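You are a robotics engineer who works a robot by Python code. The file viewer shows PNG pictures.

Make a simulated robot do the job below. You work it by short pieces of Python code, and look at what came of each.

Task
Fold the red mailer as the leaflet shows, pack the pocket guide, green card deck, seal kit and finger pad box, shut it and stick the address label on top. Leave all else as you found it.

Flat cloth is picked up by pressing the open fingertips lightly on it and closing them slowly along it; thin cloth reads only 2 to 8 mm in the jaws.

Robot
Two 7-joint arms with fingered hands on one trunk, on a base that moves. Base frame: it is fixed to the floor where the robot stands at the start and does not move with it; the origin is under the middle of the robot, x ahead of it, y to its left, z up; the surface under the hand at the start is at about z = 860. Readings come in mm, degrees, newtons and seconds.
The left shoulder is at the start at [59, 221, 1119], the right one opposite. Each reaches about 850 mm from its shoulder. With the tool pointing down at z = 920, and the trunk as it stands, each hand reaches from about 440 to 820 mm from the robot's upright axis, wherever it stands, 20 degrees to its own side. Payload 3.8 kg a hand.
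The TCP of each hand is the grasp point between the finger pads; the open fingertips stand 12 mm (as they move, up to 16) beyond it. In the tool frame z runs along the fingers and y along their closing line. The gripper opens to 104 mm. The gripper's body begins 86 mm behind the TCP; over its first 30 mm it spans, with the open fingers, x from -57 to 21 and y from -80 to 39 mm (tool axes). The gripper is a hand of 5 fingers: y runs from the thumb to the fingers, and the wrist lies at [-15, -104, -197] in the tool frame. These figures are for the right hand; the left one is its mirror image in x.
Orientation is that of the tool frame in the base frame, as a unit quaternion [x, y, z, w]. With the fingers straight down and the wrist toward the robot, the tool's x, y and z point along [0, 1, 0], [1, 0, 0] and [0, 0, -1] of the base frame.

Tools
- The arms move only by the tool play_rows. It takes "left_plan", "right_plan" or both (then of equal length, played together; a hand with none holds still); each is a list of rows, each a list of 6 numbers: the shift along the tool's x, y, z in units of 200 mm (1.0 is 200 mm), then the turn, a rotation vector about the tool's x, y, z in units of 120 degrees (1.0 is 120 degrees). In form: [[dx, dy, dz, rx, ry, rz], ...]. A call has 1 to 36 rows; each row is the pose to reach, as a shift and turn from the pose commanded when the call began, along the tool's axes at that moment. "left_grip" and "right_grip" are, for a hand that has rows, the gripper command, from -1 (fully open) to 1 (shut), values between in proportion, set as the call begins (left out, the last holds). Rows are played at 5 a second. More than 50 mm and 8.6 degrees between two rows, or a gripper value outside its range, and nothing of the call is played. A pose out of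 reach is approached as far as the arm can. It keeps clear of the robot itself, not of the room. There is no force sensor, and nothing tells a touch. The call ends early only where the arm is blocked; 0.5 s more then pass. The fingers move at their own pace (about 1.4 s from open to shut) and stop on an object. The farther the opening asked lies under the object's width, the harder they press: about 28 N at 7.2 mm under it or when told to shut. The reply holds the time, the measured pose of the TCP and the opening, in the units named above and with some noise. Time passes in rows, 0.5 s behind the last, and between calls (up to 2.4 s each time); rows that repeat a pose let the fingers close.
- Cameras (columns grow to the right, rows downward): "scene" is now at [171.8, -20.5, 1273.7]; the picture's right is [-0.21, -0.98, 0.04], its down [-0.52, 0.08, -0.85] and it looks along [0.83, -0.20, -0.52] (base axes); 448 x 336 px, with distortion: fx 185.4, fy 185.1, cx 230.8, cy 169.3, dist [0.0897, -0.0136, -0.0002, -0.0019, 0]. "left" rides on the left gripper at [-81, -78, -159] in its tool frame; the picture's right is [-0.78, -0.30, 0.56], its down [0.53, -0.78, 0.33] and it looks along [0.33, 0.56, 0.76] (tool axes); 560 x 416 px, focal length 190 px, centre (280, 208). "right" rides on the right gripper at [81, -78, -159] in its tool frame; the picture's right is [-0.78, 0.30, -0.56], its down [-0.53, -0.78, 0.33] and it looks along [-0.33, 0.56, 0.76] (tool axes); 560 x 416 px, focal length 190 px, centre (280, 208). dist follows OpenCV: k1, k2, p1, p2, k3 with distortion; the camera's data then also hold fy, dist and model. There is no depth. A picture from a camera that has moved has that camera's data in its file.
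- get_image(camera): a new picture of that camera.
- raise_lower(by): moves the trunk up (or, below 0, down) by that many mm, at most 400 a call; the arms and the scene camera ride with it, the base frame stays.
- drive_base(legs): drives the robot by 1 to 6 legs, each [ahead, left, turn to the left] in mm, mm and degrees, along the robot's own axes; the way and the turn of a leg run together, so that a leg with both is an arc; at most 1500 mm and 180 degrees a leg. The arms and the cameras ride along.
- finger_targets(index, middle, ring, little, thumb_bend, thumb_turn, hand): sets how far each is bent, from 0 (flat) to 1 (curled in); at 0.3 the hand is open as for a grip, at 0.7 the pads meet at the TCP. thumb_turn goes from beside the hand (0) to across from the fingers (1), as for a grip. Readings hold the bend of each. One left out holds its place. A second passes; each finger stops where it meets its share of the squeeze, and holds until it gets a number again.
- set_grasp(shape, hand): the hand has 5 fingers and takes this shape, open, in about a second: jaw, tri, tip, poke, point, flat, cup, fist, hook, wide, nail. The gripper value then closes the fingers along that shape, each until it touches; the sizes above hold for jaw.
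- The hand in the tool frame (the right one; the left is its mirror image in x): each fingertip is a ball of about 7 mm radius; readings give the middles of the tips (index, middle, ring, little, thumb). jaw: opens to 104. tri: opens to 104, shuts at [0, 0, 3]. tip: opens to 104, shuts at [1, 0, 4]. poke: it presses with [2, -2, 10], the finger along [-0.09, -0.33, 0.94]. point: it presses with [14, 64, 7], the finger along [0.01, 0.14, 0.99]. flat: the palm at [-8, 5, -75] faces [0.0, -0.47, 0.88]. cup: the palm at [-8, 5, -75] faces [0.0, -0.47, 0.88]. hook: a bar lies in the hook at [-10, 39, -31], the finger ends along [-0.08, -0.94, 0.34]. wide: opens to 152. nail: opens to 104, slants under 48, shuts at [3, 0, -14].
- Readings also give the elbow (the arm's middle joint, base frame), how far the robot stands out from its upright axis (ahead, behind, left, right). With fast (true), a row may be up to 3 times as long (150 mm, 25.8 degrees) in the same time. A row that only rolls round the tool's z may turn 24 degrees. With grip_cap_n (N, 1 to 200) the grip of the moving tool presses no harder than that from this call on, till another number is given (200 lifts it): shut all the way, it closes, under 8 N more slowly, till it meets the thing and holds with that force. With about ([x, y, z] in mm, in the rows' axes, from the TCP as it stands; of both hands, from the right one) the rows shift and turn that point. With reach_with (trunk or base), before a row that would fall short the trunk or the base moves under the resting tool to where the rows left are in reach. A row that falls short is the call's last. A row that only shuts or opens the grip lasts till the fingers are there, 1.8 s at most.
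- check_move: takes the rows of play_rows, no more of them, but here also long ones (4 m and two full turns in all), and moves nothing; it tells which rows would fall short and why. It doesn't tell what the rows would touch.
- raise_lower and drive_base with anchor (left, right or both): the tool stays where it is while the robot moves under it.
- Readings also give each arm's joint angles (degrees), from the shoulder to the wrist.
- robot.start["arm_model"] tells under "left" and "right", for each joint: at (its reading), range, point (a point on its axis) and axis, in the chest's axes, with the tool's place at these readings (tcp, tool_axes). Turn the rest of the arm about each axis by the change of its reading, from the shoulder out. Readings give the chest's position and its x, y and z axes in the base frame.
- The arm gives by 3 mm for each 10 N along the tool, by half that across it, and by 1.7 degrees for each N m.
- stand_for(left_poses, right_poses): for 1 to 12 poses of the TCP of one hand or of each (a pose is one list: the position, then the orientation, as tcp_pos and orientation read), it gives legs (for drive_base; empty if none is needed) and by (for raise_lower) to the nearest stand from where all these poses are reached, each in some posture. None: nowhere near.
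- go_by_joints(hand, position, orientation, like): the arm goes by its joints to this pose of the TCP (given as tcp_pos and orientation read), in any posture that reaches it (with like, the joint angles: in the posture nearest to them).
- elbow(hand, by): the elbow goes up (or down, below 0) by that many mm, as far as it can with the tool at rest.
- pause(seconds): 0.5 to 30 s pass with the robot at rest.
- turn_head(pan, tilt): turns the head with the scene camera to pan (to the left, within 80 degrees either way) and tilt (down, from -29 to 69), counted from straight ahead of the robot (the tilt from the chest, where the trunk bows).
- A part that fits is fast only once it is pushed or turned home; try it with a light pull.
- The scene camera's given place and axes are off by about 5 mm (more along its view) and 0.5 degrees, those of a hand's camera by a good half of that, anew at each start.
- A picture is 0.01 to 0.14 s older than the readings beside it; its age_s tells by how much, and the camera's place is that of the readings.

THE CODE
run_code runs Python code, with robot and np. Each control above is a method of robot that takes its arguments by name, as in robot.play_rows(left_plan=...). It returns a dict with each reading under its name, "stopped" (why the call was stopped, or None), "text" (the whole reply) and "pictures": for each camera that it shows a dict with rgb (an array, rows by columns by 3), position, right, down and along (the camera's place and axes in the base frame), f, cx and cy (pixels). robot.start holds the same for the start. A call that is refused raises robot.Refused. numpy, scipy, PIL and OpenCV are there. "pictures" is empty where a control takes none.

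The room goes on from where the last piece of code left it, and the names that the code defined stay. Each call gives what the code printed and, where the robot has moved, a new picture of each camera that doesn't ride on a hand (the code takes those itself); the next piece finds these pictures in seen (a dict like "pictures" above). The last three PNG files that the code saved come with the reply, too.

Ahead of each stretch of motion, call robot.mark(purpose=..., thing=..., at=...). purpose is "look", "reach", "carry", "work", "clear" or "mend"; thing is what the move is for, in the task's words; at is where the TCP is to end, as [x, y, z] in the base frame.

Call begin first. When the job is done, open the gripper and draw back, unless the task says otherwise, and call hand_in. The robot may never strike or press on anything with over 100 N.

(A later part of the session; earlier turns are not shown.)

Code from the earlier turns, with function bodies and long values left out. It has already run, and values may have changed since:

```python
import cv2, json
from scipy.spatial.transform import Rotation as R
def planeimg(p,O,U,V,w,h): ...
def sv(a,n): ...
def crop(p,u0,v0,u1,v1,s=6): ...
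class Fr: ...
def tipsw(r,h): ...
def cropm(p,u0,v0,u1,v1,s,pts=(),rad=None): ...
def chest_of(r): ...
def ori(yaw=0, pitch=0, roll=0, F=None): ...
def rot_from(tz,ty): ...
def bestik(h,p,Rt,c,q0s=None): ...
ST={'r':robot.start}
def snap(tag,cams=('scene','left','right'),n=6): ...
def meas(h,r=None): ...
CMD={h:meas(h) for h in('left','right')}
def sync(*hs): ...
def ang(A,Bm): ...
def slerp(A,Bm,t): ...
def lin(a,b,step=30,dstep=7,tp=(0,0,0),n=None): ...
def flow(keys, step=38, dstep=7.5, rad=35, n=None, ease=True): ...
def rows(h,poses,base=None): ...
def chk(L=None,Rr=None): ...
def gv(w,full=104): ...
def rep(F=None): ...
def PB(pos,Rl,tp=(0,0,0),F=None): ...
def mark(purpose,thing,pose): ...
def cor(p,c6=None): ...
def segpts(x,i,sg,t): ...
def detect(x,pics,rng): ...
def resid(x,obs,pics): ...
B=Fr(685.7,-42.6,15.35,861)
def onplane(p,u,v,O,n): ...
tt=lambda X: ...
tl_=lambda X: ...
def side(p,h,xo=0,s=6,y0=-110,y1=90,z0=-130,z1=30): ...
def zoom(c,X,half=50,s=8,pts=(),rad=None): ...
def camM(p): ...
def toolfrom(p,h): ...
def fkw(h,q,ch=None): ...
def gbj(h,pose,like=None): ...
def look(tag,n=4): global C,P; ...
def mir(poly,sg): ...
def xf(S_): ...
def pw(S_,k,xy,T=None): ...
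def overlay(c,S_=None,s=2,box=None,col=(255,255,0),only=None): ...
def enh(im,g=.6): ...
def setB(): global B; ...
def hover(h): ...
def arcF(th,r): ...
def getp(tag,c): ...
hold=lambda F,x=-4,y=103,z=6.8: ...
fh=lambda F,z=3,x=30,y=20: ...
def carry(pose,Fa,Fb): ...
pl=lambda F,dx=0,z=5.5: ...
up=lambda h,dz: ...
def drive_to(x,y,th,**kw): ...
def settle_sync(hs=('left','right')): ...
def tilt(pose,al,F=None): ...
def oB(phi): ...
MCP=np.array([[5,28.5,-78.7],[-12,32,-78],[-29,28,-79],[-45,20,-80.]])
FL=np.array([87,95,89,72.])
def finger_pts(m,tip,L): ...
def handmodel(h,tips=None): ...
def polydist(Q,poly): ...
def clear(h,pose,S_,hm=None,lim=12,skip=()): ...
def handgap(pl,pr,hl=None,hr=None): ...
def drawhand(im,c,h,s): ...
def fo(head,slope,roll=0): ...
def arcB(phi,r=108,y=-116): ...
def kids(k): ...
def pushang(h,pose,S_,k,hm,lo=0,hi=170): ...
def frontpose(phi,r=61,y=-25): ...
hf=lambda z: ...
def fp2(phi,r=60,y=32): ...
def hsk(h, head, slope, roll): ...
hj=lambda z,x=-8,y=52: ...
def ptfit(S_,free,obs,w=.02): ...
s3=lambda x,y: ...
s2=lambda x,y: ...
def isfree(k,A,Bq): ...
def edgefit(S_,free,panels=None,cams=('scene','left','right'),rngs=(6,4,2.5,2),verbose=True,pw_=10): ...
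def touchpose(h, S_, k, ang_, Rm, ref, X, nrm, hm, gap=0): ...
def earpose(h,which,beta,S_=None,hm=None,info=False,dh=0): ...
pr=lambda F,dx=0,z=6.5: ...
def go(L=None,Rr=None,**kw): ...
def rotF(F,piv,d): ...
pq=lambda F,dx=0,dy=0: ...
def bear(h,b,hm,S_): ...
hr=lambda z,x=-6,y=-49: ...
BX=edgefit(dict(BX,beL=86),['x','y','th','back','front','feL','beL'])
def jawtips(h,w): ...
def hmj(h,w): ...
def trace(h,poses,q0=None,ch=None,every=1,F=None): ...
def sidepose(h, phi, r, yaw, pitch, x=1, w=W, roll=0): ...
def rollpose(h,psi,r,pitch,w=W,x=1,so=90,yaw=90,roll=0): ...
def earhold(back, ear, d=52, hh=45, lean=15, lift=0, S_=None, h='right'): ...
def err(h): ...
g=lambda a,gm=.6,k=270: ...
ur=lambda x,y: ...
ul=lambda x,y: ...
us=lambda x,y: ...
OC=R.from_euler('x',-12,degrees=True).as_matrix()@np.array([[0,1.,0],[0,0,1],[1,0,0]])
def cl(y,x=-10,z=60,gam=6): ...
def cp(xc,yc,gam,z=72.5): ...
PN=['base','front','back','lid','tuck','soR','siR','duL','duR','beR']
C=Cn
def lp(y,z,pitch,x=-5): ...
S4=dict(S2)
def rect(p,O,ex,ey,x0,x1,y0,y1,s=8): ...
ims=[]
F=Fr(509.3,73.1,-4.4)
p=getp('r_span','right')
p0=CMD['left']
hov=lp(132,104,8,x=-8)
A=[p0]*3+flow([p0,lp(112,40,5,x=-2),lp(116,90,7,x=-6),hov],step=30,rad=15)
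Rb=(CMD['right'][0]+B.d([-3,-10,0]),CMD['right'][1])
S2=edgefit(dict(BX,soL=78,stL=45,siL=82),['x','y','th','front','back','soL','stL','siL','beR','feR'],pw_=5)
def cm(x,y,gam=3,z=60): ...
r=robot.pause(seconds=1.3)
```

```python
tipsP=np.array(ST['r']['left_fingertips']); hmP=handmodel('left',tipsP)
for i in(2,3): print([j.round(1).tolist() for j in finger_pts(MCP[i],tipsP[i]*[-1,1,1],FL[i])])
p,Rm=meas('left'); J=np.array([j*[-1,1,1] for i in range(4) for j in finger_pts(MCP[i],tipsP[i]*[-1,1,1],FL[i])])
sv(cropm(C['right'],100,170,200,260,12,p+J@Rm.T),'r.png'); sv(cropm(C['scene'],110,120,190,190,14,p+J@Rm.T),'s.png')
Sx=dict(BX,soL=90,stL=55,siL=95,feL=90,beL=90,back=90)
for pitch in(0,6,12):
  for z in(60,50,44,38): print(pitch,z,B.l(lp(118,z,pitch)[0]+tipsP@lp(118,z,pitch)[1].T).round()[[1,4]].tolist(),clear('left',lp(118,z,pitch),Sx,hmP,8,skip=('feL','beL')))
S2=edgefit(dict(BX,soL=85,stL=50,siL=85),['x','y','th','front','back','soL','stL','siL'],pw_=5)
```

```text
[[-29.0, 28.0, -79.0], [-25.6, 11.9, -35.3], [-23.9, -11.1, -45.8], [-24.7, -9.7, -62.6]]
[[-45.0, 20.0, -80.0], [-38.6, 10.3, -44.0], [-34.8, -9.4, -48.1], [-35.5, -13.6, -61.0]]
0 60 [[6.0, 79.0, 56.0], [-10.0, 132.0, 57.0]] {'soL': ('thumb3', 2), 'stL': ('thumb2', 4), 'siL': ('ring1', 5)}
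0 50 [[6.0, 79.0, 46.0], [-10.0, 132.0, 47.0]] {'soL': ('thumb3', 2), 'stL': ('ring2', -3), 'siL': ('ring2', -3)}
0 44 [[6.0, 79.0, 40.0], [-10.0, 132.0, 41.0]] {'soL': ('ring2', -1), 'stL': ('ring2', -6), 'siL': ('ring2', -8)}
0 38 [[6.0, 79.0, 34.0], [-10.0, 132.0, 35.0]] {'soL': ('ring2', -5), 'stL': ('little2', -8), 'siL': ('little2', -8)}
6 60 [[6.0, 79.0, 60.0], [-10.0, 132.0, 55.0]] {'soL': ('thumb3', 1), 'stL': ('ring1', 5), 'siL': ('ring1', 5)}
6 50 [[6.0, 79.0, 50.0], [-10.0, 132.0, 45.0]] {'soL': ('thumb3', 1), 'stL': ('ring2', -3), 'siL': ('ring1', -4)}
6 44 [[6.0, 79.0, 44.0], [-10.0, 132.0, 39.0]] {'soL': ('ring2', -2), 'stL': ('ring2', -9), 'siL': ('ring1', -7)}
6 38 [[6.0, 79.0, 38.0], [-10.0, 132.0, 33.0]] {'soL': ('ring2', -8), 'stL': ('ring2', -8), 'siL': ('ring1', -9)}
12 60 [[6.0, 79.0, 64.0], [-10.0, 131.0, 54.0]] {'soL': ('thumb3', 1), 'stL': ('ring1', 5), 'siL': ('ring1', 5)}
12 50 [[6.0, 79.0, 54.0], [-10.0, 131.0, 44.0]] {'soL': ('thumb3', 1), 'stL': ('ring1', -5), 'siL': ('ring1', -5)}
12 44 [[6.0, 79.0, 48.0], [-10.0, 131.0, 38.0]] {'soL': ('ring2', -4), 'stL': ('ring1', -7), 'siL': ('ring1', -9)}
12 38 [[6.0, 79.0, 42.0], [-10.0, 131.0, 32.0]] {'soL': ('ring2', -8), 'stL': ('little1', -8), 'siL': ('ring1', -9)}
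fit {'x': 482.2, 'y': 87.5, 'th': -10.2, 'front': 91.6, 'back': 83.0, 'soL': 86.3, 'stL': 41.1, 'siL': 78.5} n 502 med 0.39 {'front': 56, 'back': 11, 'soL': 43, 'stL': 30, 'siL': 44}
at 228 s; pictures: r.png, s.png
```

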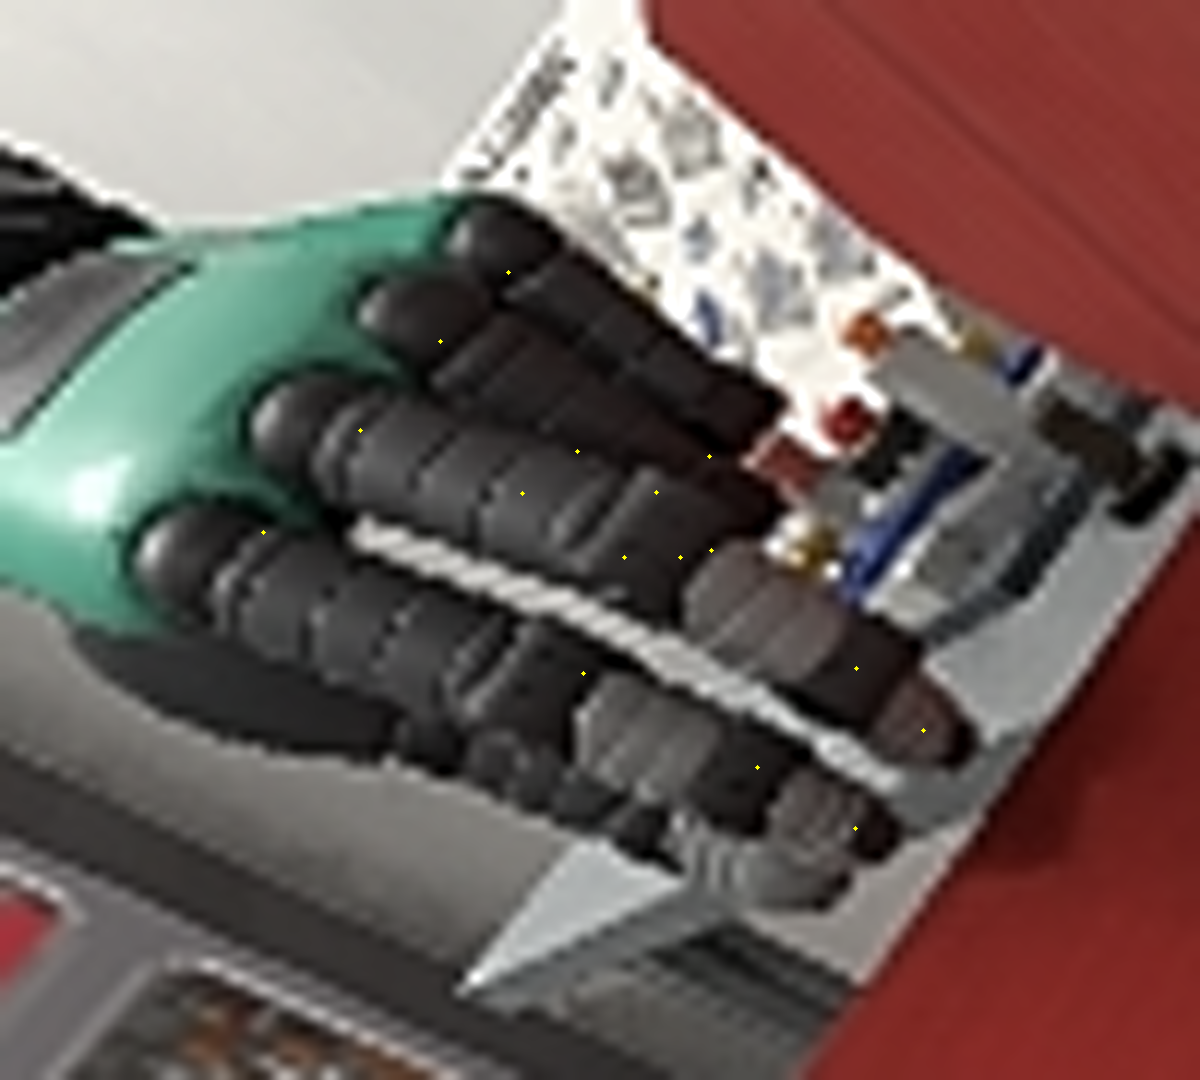

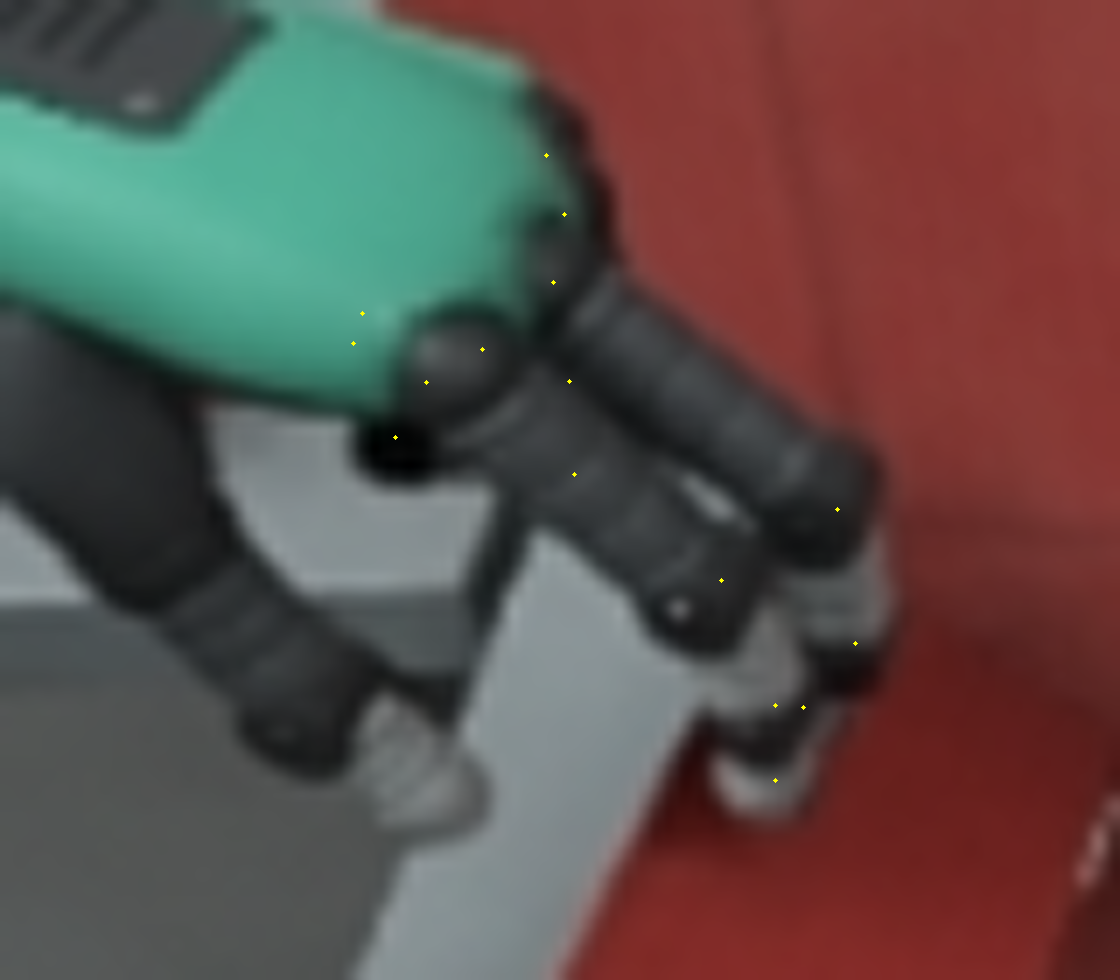

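```python
tV=np.array([[3.7,-10,-60],[-10.4,103.2,-16.5],[-32.1,97.9,-23.6],[-54.0,75.5,-37.5],[-2.7,-76.5,-7]])
tV2=tV.copy(); tV2[1]=[-10.8,97,-11]
for t,Sx in((tV,dict(BX,back=83,front=90)),(tV2,dict(BX,back=89,front=90))):
  hm=handmodel('right',t)
  for gam in(0,3):
    for x in(-14,-12,-10):
      for y in(-112,-107): 
        p=cm(x,y,gam,62); print(Sx['back'],gam,x,y,B.l(p[0]+t@p[1].T).round()[[1,4]].tolist(),{k:v for k,v in clear('right',p,Sx,hm,5).items() if k in('front','back','duR') or v[0].startswith('index')})
```

```text
83 0 -14 -112 [[89.0, -130.0, 55.0], [-90.0, -119.0, 61.0]] {'front': ('thumb3', 3)}
83 0 -14 -107 [[89.0, -125.0, 55.0], [-90.0, -114.0, 61.0]] {'front': ('thumb3', 1), 'back': ('middle3', 1)}
83 0 -12 -112 [[91.0, -130.0, 55.0], [-88.0, -119.0, 61.0]] {'front': ('thumb3', 2)}
83 0 -12 -107 [[91.0, -125.0, 55.0], [-88.0, -114.0, 61.0]] {'front': ('thumb3', -1), 'back': ('middle3', 3)}
83 0 -10 -112 [[93.0, -130.0, 55.0], [-86.0, -119.0, 61.0]] {'front': ('thumb3', 0)}
83 0 -10 -107 [[93.0, -125.0, 55.0], [-86.0, -114.0, 61.0]] {'front': ('thumb3', -3), 'back': ('middle3', 4)}
83 3 -14 -112 [[90.0, -125.0, 55.0], [-90.0, -123.0, 61.0]] {'front': ('thumb3', 5), 'back': ('middle3', 1)}
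83 3 -14 -107 [[90.0, -120.0, 55.0], [-90.0, -118.0, 61.0]] {'front': ('thumb3', 2), 'back': ('middle3', -2)}
83 3 -12 -112 [[92.0, -125.0, 55.0], [-88.0, -123.0, 61.0]] {'front': ('thumb3', 3), 'back': ('middle3', 3)}
83 3 -12 -107 [[92.0, -120.0, 55.0], [-88.0, -118.0, 61.0]] {'front': ('thumb3', 0), 'back': ('middle3', 0)}
83 3 -10 -112 [[94.0, -125.0, 55.0], [-86.0, -123.0, 61.0]] {'front': ('thumb3', 1), 'back': ('middle3', 4)}
83 3 -10 -107 [[94.0, -120.0, 55.0], [-86.0, -118.0, 61.0]] {'front': ('thumb3', -1), 'back': ('middle3', 2)}
89 0 -14 -112 [[83.0, -125.0, 54.0], [-90.0, -119.0, 61.0]] {'front': ('thumb3', 3), 'back': ('middle3', 1)}
89 0 -14 -107 [[83.0, -120.0, 54.0], [-90.0, -114.0, 61.0]] {'front': ('thumb3', 1), 'back': ('middle3', -3)}
89 0 -12 -112 [[85.0, -125.0, 54.0], [-88.0, -119.0, 61.0]] {'front': ('thumb3', 2), 'back': ('middle3', 2)}
89 0 -12 -107 [[85.0, -120.0, 54.0], [-88.0, -114.0, 61.0]] {'front': ('thumb3', -1), 'back': ('middle3', -1)}
89 0 -10 -112 [[87.0, -125.0, 54.0], [-86.0, -119.0, 61.0]] {'front': ('thumb3', 0), 'back': ('middle3', 3)}
89 0 -10 -107 [[87.0, -120.0, 54.0], [-86.0, -114.0, 61.0]] {'front': ('thumb3', -3), 'back': ('middle3', 1)}
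89 3 -14 -112 [[84.0, -120.0, 54.0], [-90.0, -123.0, 61.0]] {'front': ('thumb3', 5), 'back': ('middle3', -2)}
89 3 -14 -107 [[84.0, -115.0, 54.0], [-90.0, -118.0, 61.0]] {'front': ('thumb3', 2), 'back': ('middle3', -3)}
89 3 -12 -112 [[86.0, -120.0, 54.0], [-88.0, -123.0, 61.0]] {'front': ('thumb3', 3), 'back': ('middle3', 0)}
89 3 -12 -107 [[86.0, -115.0, 54.0], [-88.0, -118.0, 61.0]] {'front': ('thumb3', 0), 'back': ('middle3', -2)}
89 3 -10 -112 [[88.0, -120.0, 54.0], [-86.0, -123.0, 61.0]] {'front': ('thumb3', 1), 'back': ('middle3', 1)}
89 3 -10 -107 [[88.0, -115.0, 54.0], [-86.0, -118.0, 61.0]] {'front': ('thumb3', -1), 'back': ('middle3', -1)}
at 228 s; pictures: none, as the robot has not moved
```

```python
BX.update({k:S2[k] for k in('x','y','th')}); setB()
A=flow([CMD['left'],lp(126,72,7,x=-6),lp(119,58,4,x=-6)],step=14,rad=8,n=6)
Rr=flow([CMD['right'],cm(-10.5,-120,2.5,63),cm(-10.5,-106,2,63)],step=10,rad=5,n=8)
mark('work','left inner panel of the mailer',lp(118,39,4))
r=go(A,Rr,quiet=True)
r=robot.finger_targets(hand='right',middle=.06); ST['r']=r; rep()
look('pad1',n=2); look('pad1',n=4)
S2=edgefit(dict(BX,soL=90,stL=50,siL=88,back=88),['x','y','th','z','rx','ry','front','back','soL'],panels=PN+['soL'])
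sv(overlay('right',S2,3,(100,60,480,380)),'r.png'); sv(overlay('scene',S2,5,(100,30,340,240)),'s.png'); sv(crop(C['left'],170,90,430,340,4),'l.png')
```

```text
left tcp [ -5.8 120.5  58.8] err [0.2 1.5 0.8] ang 0.2 w 31.7 q [ 64  45 -44  96 101 -87 -55] el [-275.  369.  148.]
    tips [[-11.6, 81.4, 57.6], [4.6, 79.9, 57.2], [18.8, 134.7, 120.5], [30.1, 136.0, 125.1], [-6.0, 127.5, 58.9]] bend [0.45, 0.45, 1.0, 1.0, 0.65, 1.0]
right tcp [ -12.  -105.9   64.8] err [-1.5  0.1  1.8] ang 0.2 w 72.9 q [ 16  69 -31 126 105  -5  35] el [-333. -543.  146.]
    tips [[-13.9, -160.7, 82.7], [90.1, -118.1, 56.5], [87.0, -132.0, 38.4], [65.3, -151.0, 19.9], [-87.9, -116.9, 60.7]] bend [1.0, 0.04, 0.0, 0.0, 0.04, 1.0]
t 231.7 stopped None chest [16.8, 104.6, 1126.8]
fit {'x': 483.1, 'y': 88.0, 'th': -12.7, 'z': 866.8, 'rx': 1.2, 'ry': 0.1, 'front': 88.8, 'back': 86.6, 'soL': 91.3} n 353 med 0.30 {'front': 66, 'back': 8, 'soL': 36}
at 232 s; pictures: scene, r.png, s.png, l.png
```

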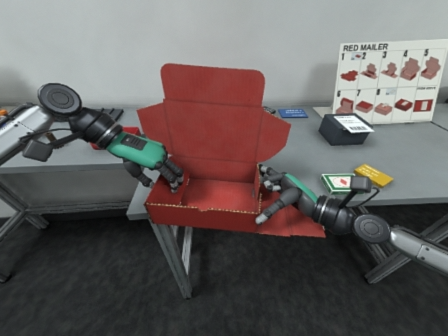

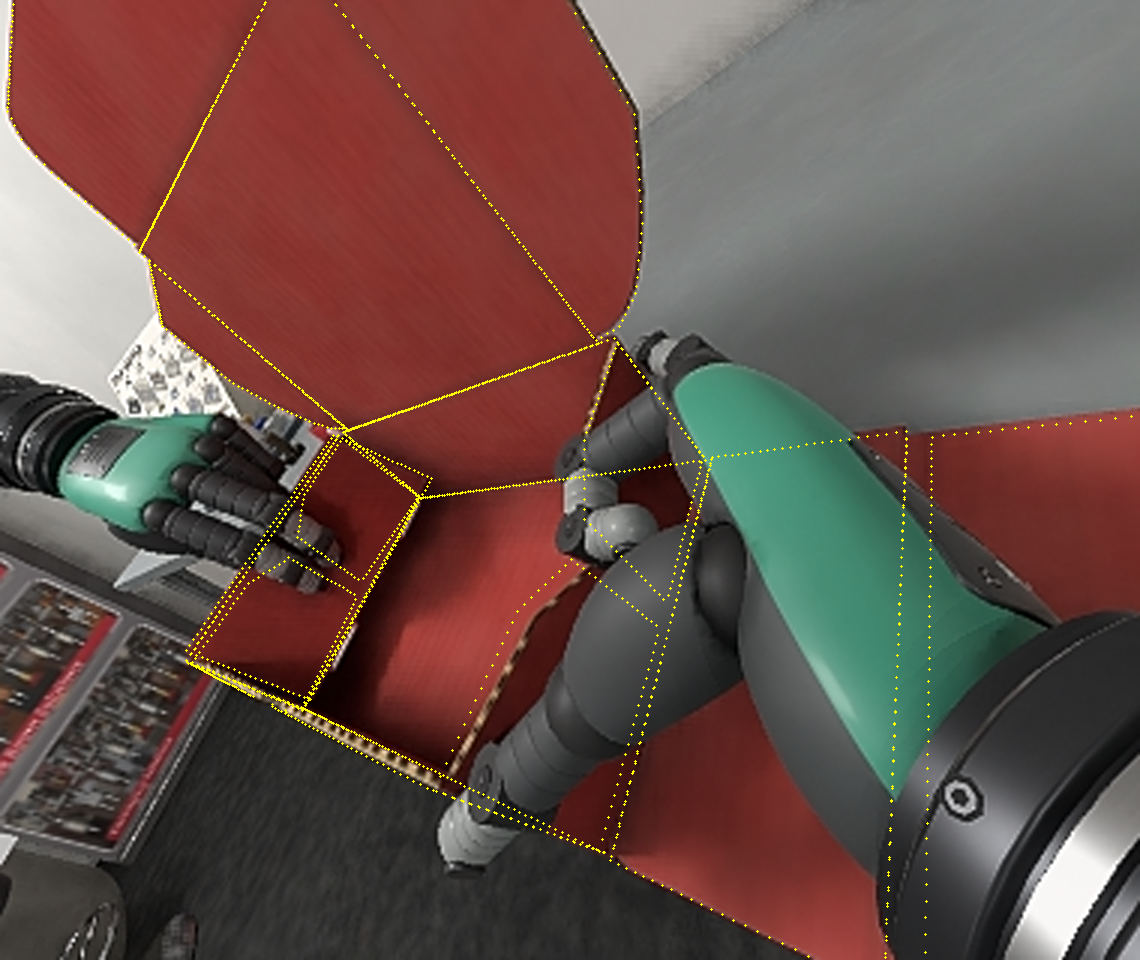

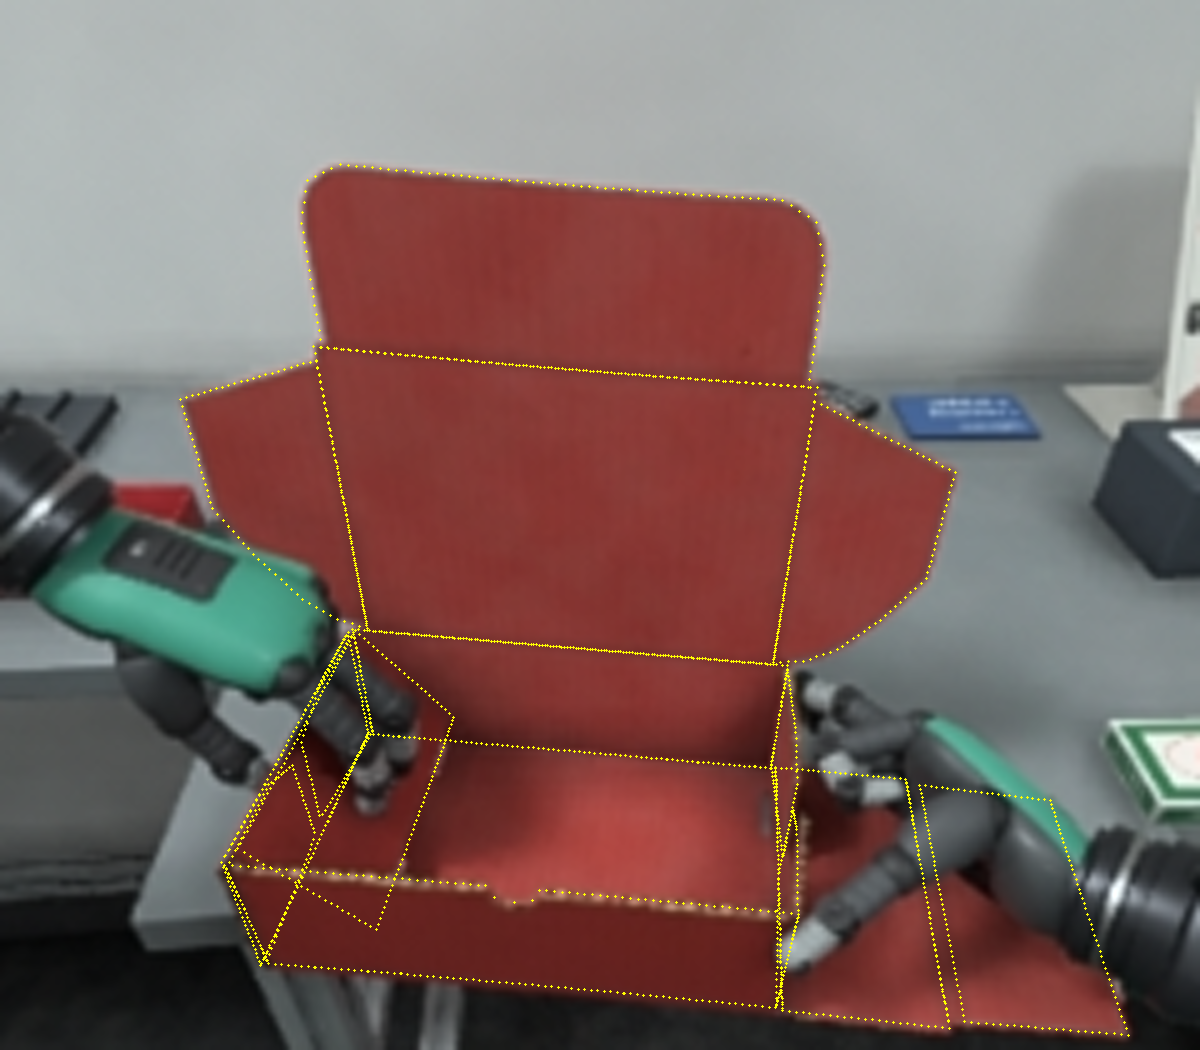

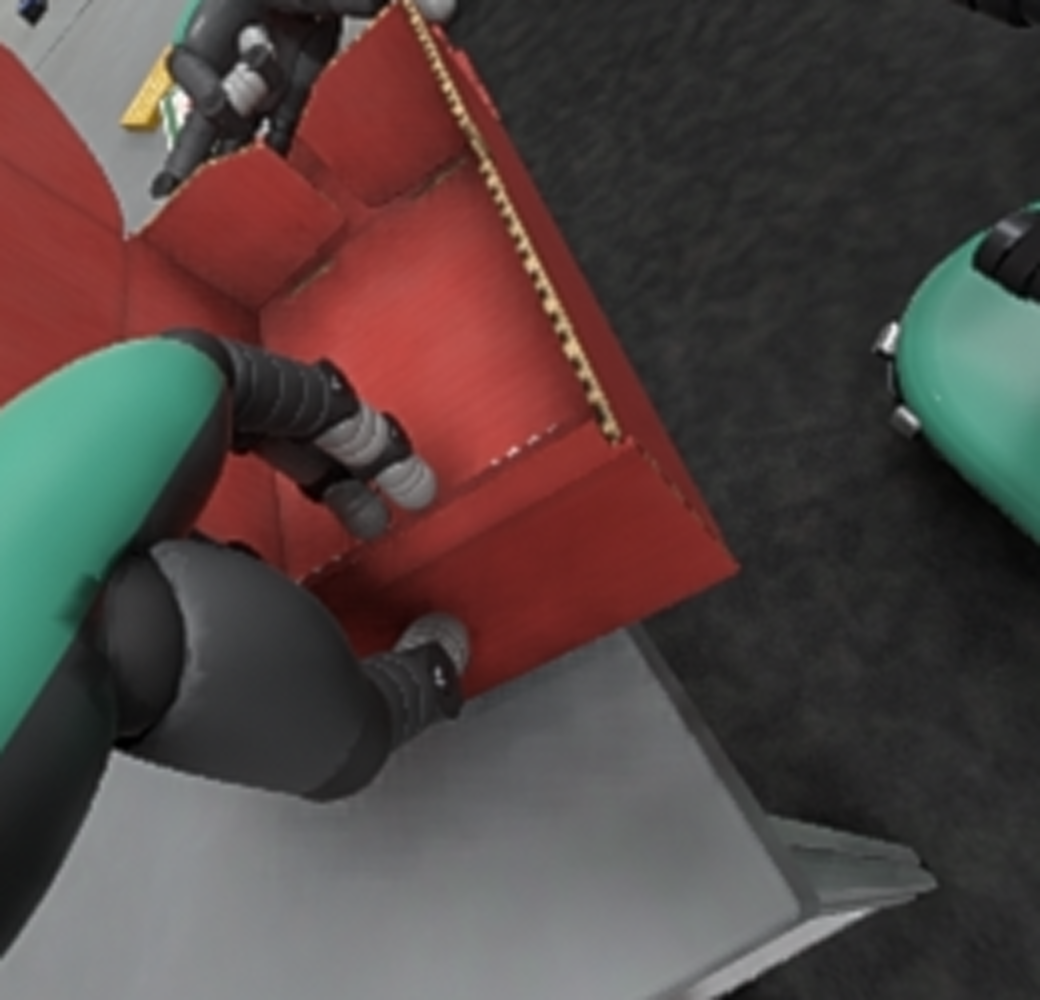

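```python
r=robot.finger_targets(hand='right',middle=.13); ST['r']=r
r=robot.finger_targets(hand='left',index=.8,middle=.8); ST['r']=r; rep()
look('pad2',n=3)
S2=edgefit(dict(S2,soL=90,stL=70,siL=110,back=88),['x','y','th','z','rx','ry','front','back','soL'],panels=PN+['soL'])
a=g(crop(C['right'],150,190,260,310,8),.5)
BX.update({k:S2[k] for k in('x','y','th')}); setB(); print(B.l(CMD['left'][0]),B.l(tipsw(ST['r'],'left')).round(1))
sv(np.hstack([a,overlay('right',S2,8,(150,190,260,310),only=['base','siL'])]),'r.png'); sv(overlay('scene',S2,5,(100,30,340,240)),'s.png')
```

```text
left tcp [ -6.  118.6  59. ] err [ 0.  -0.4  1. ] ang 0.2 w 5.1 q [ 64  45 -44  96 101 -87 -55] el [-278.  370.  149.]
    tips [[-12.8, 114.4, 61.4], [0.8, 112.0, 65.1], [19.1, 131.7, 121.1], [30.0, 133.6, 125.3], [-9.5, 132.2, 53.0]] bend [0.72, 0.73, 1.0, 1.0, 0.69, 1.0]
right tcp [ -11.4 -105.8   63.7] err [-0.9  0.2  0.7] ang 0.3 w 73.2 q [ 16  69 -32 126 105  -5  36] el [-331. -543.  141.]
    tips [[-13.4, -160.5, 81.7], [74.7, -107.6, 53.6], [87.6, -131.9, 37.6], [66.0, -151.0, 19.1], [-89.1, -115.9, 62.8]] bend [1.0, 0.14, 0.0, 0.0, 0.0, 1.0]
t 234.9 stopped None chest [17.0, 104.5, 1126.8]
fit {'x': 472.8, 'y': 94.5, 'th': -14.5, 'z': 870.8, 'rx': -2.4, 'ry': 2.2, 'front': 87.3, 'back': 85.9, 'soL': 91.4} n 350 med 0.36 {'front': 51, 'back': 12, 'soL': 32}
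[ -4.  113.8  58. ] [[-10.4 108.6  61.4]
 [  3.3 107.3  65.1]
 [ 20.1 128.2 121.1]
 [ 30.9 131.  125.3]
 [ -8.4 126.7  53. ]]
at 235 s; pictures: scene, r.png, s.png
```

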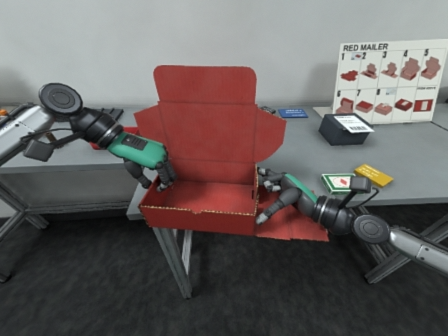

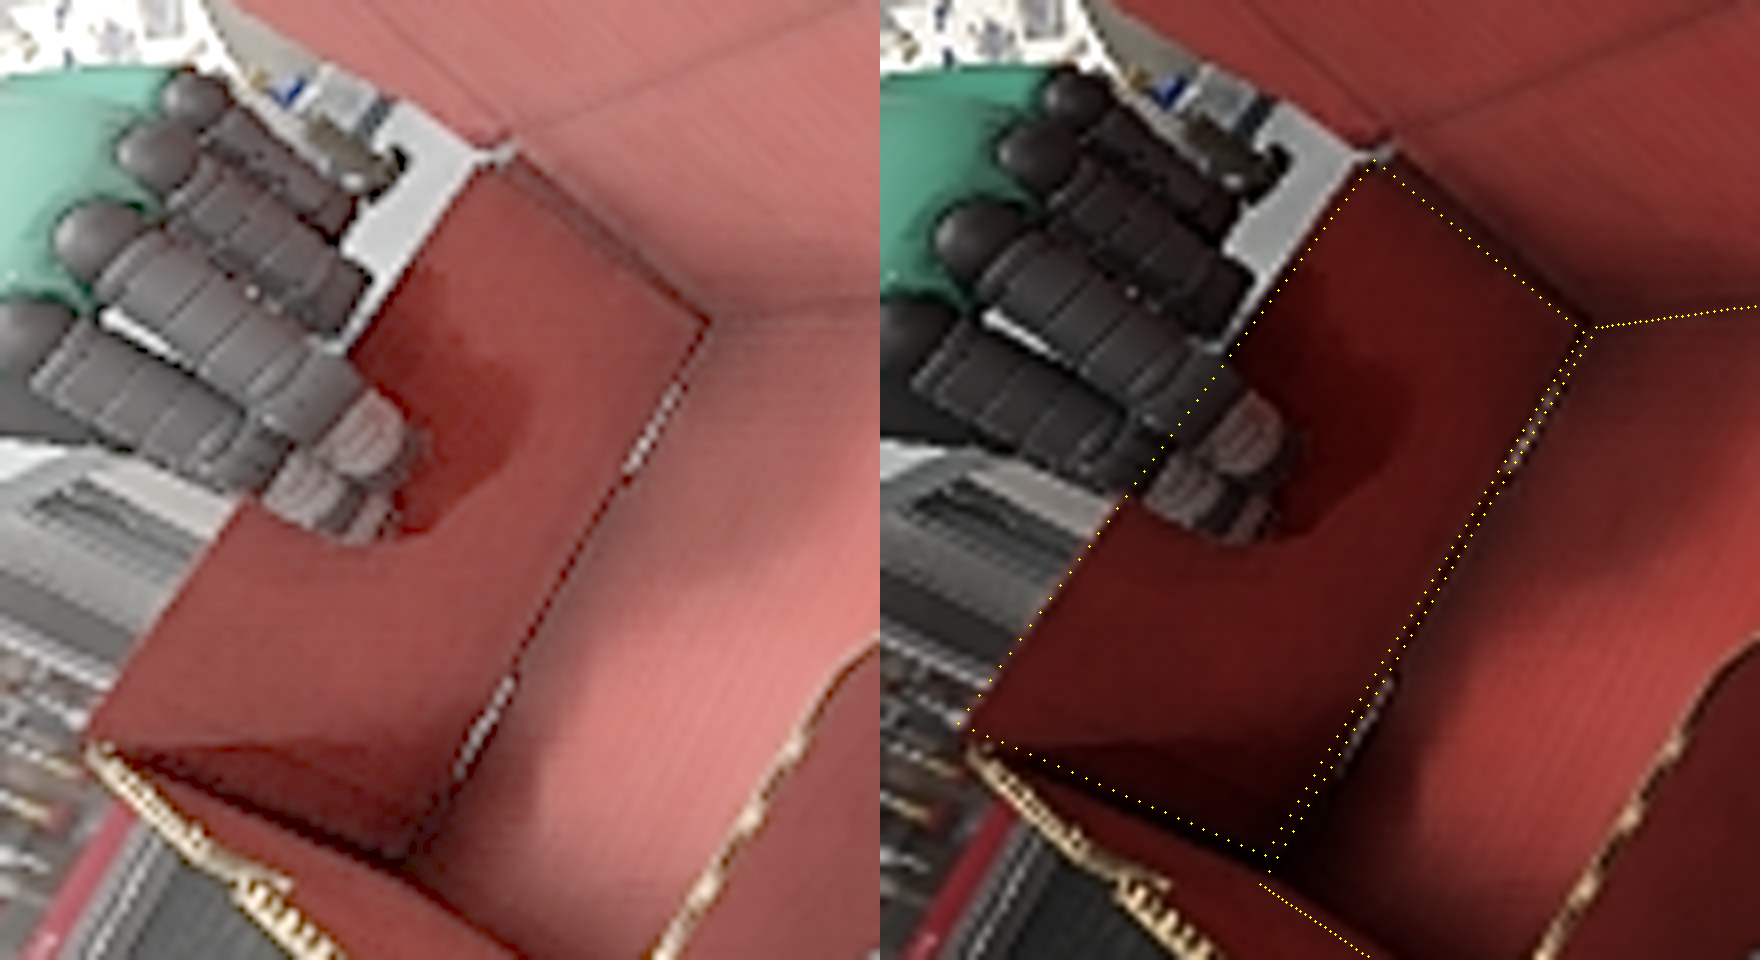

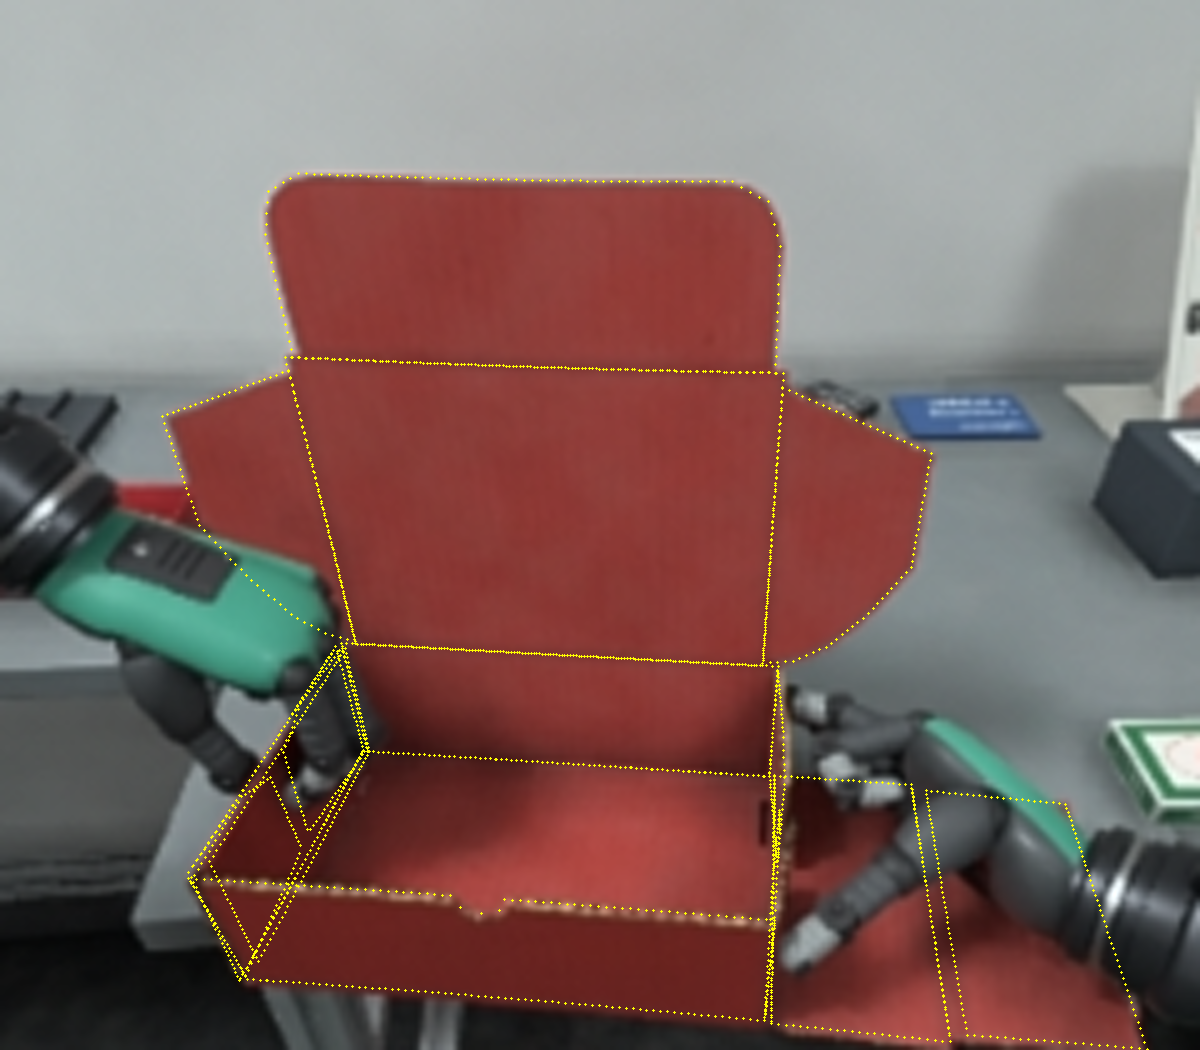

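```python
p0=CMD['left']; pd=lambda dz:(p0[0]+[0,0,-dz],p0[1])
r=go(lin(p0,pd(18),n=4),quiet=True); print(err('left'))
if err('left')[2]<10: r=go(lin(pd(18),pd(18+min(6,13-err('left')[2])),n=2),quiet=True)
rep()
look('pad3',n=4)
S2=edgefit(dict(S2,stL=90,siL=90,z=863,rx=0,ry=0),['x','y','th','z','rx','ry','front','back','soL'],panels=PN+['soL'])
sv(np.hstack([g(crop(C['right'],150,190,260,310,8),.5),overlay('right',S2,8,(150,190,260,310),only=['base','siL'])]),'r.png'); sv(overlay('scene',S2,5,(100,30,340,240)),'s.png'); sv(g(crop(C['left'],230,160,370,310,7)),'l.png')
```

```text
[-1.2 -0.3 12.4]
left tcp [ -5.2 113.5  52.4] err [-1.2 -0.3 12.4] ang 0.6 w 5.0 q [ 64  45 -44  96 100 -86 -55] el [-294.  345.  147.]
    tips [[-11.2, 110.5, 57.1], [2.4, 109.8, 60.1], [18.2, 128.2, 114.7], [28.9, 131.0, 119.1], [-9.8, 128.8, 47.3]] bend [0.74, 0.74, 1.0, 1.0, 0.7, 1.0]
right tcp [   4.9 -109.9   65. ] err [-3.4  1.   2. ] ang 0.3 w 73.2 q [ 16  69 -32 126 104  -4  36] el [-281. -569.  144.]
    tips [[6.9, -164.7, 82.9], [90.8, -105.2, 55.0], [105.6, -128.5, 39.0], [85.5, -149.1, 20.4], [-71.8, -125.8, 63.9]] bend [1.0, 0.14, 0.0, 0.0, 0.0, 1.0]
t 236.2 stopped None chest [15.1, 103.3, 1126.8]
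fit {'x': 473.8, 'y': 94.3, 'th': -14.7, 'z': 869.3, 'rx': -2.6, 'ry': 1.4, 'front': 88.2, 'back': 85.5, 'soL': 90.8} n 363 med 0.20 {'front': 60, 'back': 12, 'soL': 31}
at 236 s; pictures: scene, r.png, s.png, l.png
```

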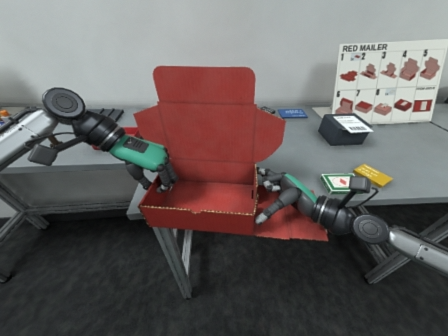

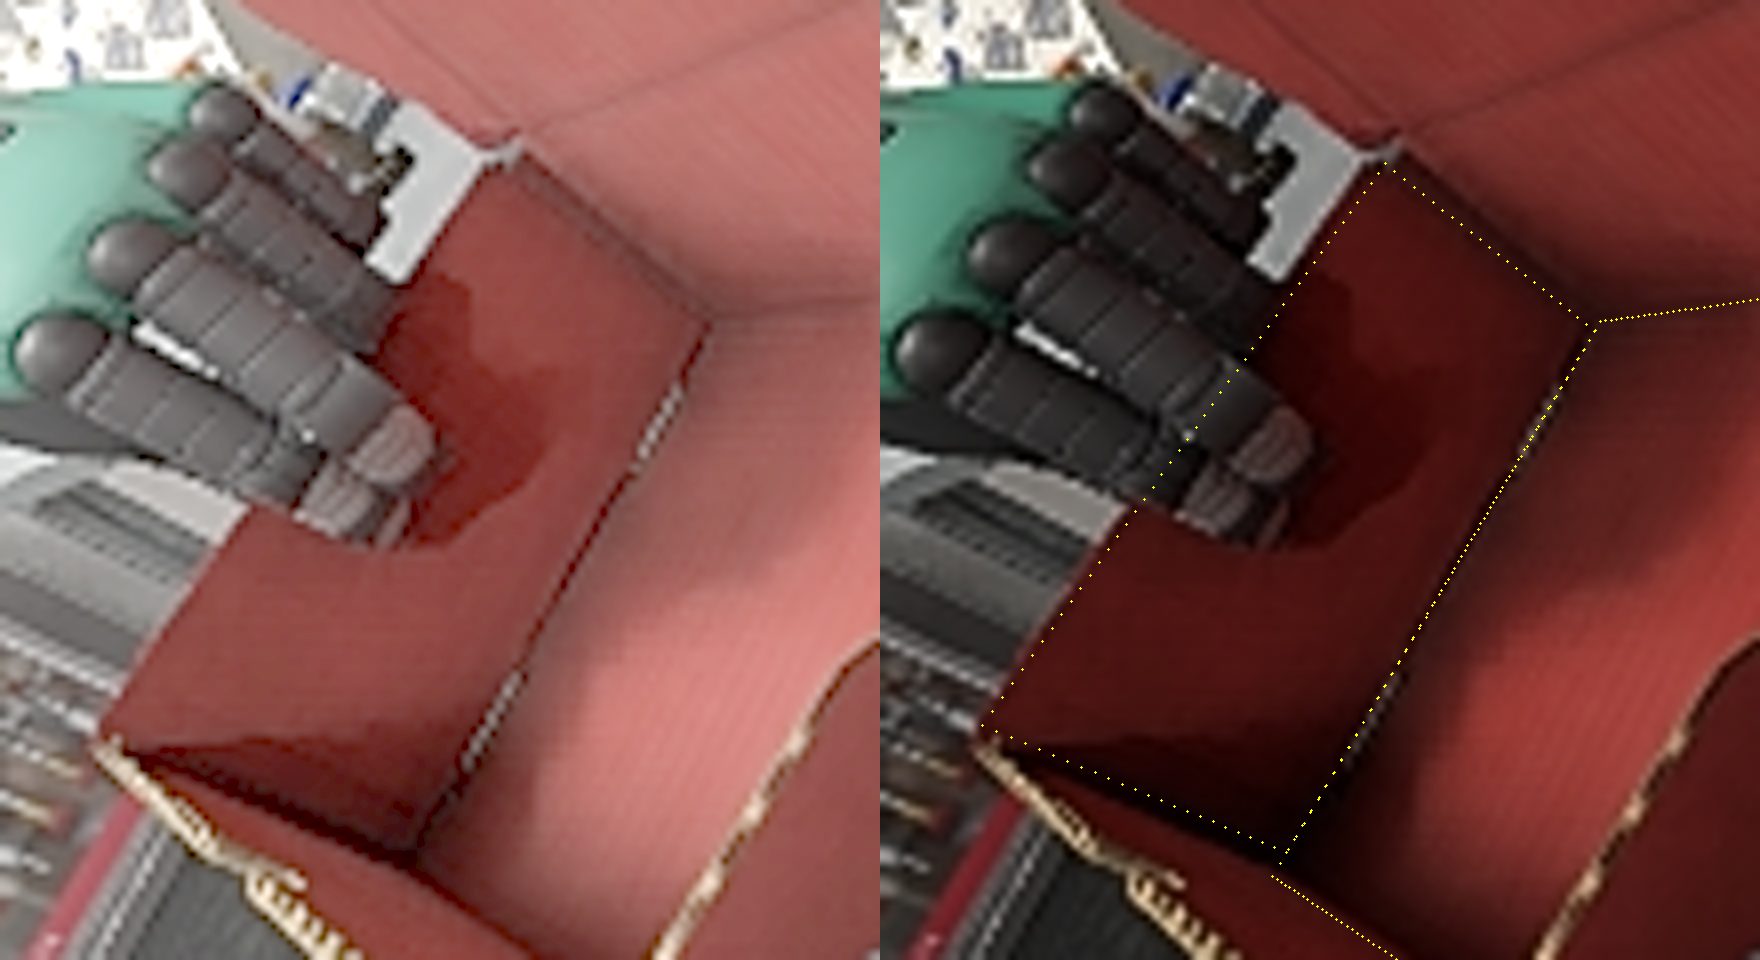

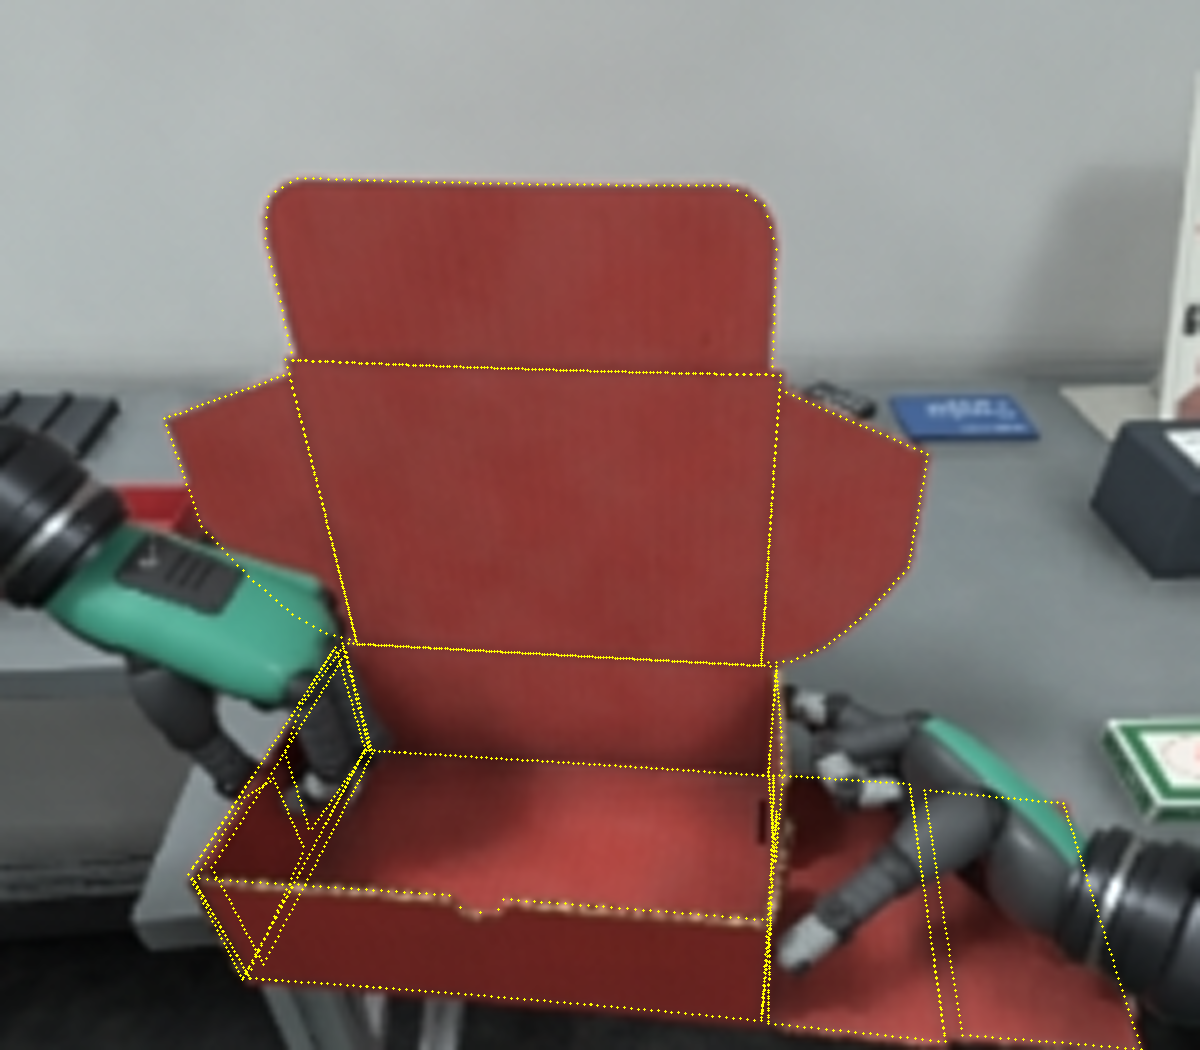

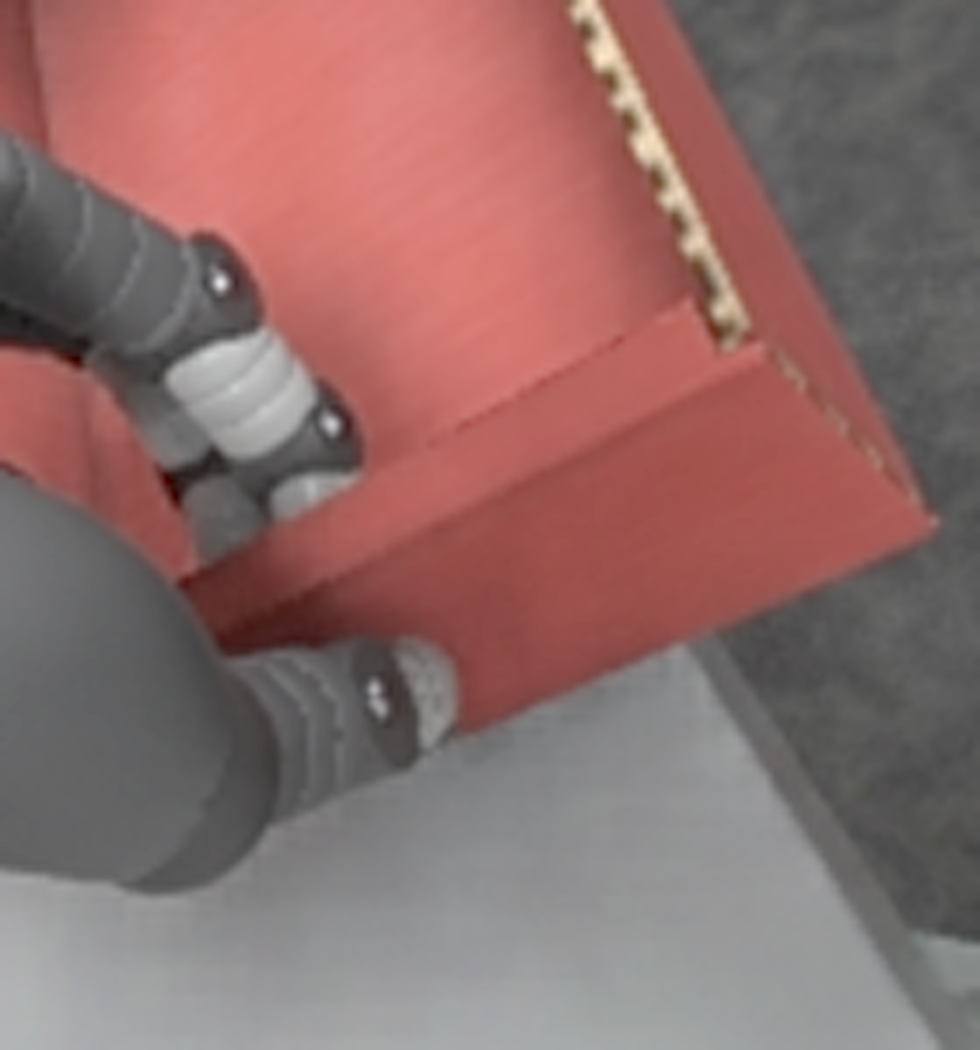

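```python
look('pad3b',n=16)
S2=edgefit(S2,['x','y','th','z','rx','ry','front','back','soL'],panels=PN+['soL'])
T=xf(S2)['base']; O=T[1]; ex,ey=T[0][:,0],T[0][:,1]
ims=[]
for c in('scene','right'):
    im=g(rect(C[c],O,ex,ey,-80,90,85,130,7),.55).copy()
    for y in(90,100,110,120): cv2.line(im,(0,int((130-y)*7)),(40,int((130-y)*7)),(255,255,0),1); cv2.line(im,(1150,int((130-y)*7)),(1190,int((130-y)*7)),(255,255,0),1); cv2.putText(im,str(y),(42,int((130-y)*7)),0,.4,(255,255,0),1)
    ims.append(im)
im=g(rect(C['scene'],O,ex,ey,-80,90,-130,-85,7),.55).copy()
for y in(-90,-100,-110,-120): cv2.line(im,(0,int((-85-y)*7)),(1190,int((-85-y)*7)),(255,255,0),1)
sv(np.vstack(ims+[im]),'r.png'); sv(g(crop(C['scene'],135,150,195,215,16),.55),'s.png')
```

```text
fit {'x': 473.8, 'y': 94.3, 'th': -14.7, 'z': 869.3, 'rx': -2.6, 'ry': 1.4, 'front': 88.2, 'back': 85.5, 'soL': 90.7} n 364 med 0.21 {'front': 61, 'back': 13, 'soL': 31}
at 236 s; pictures: r.png, s.png
```

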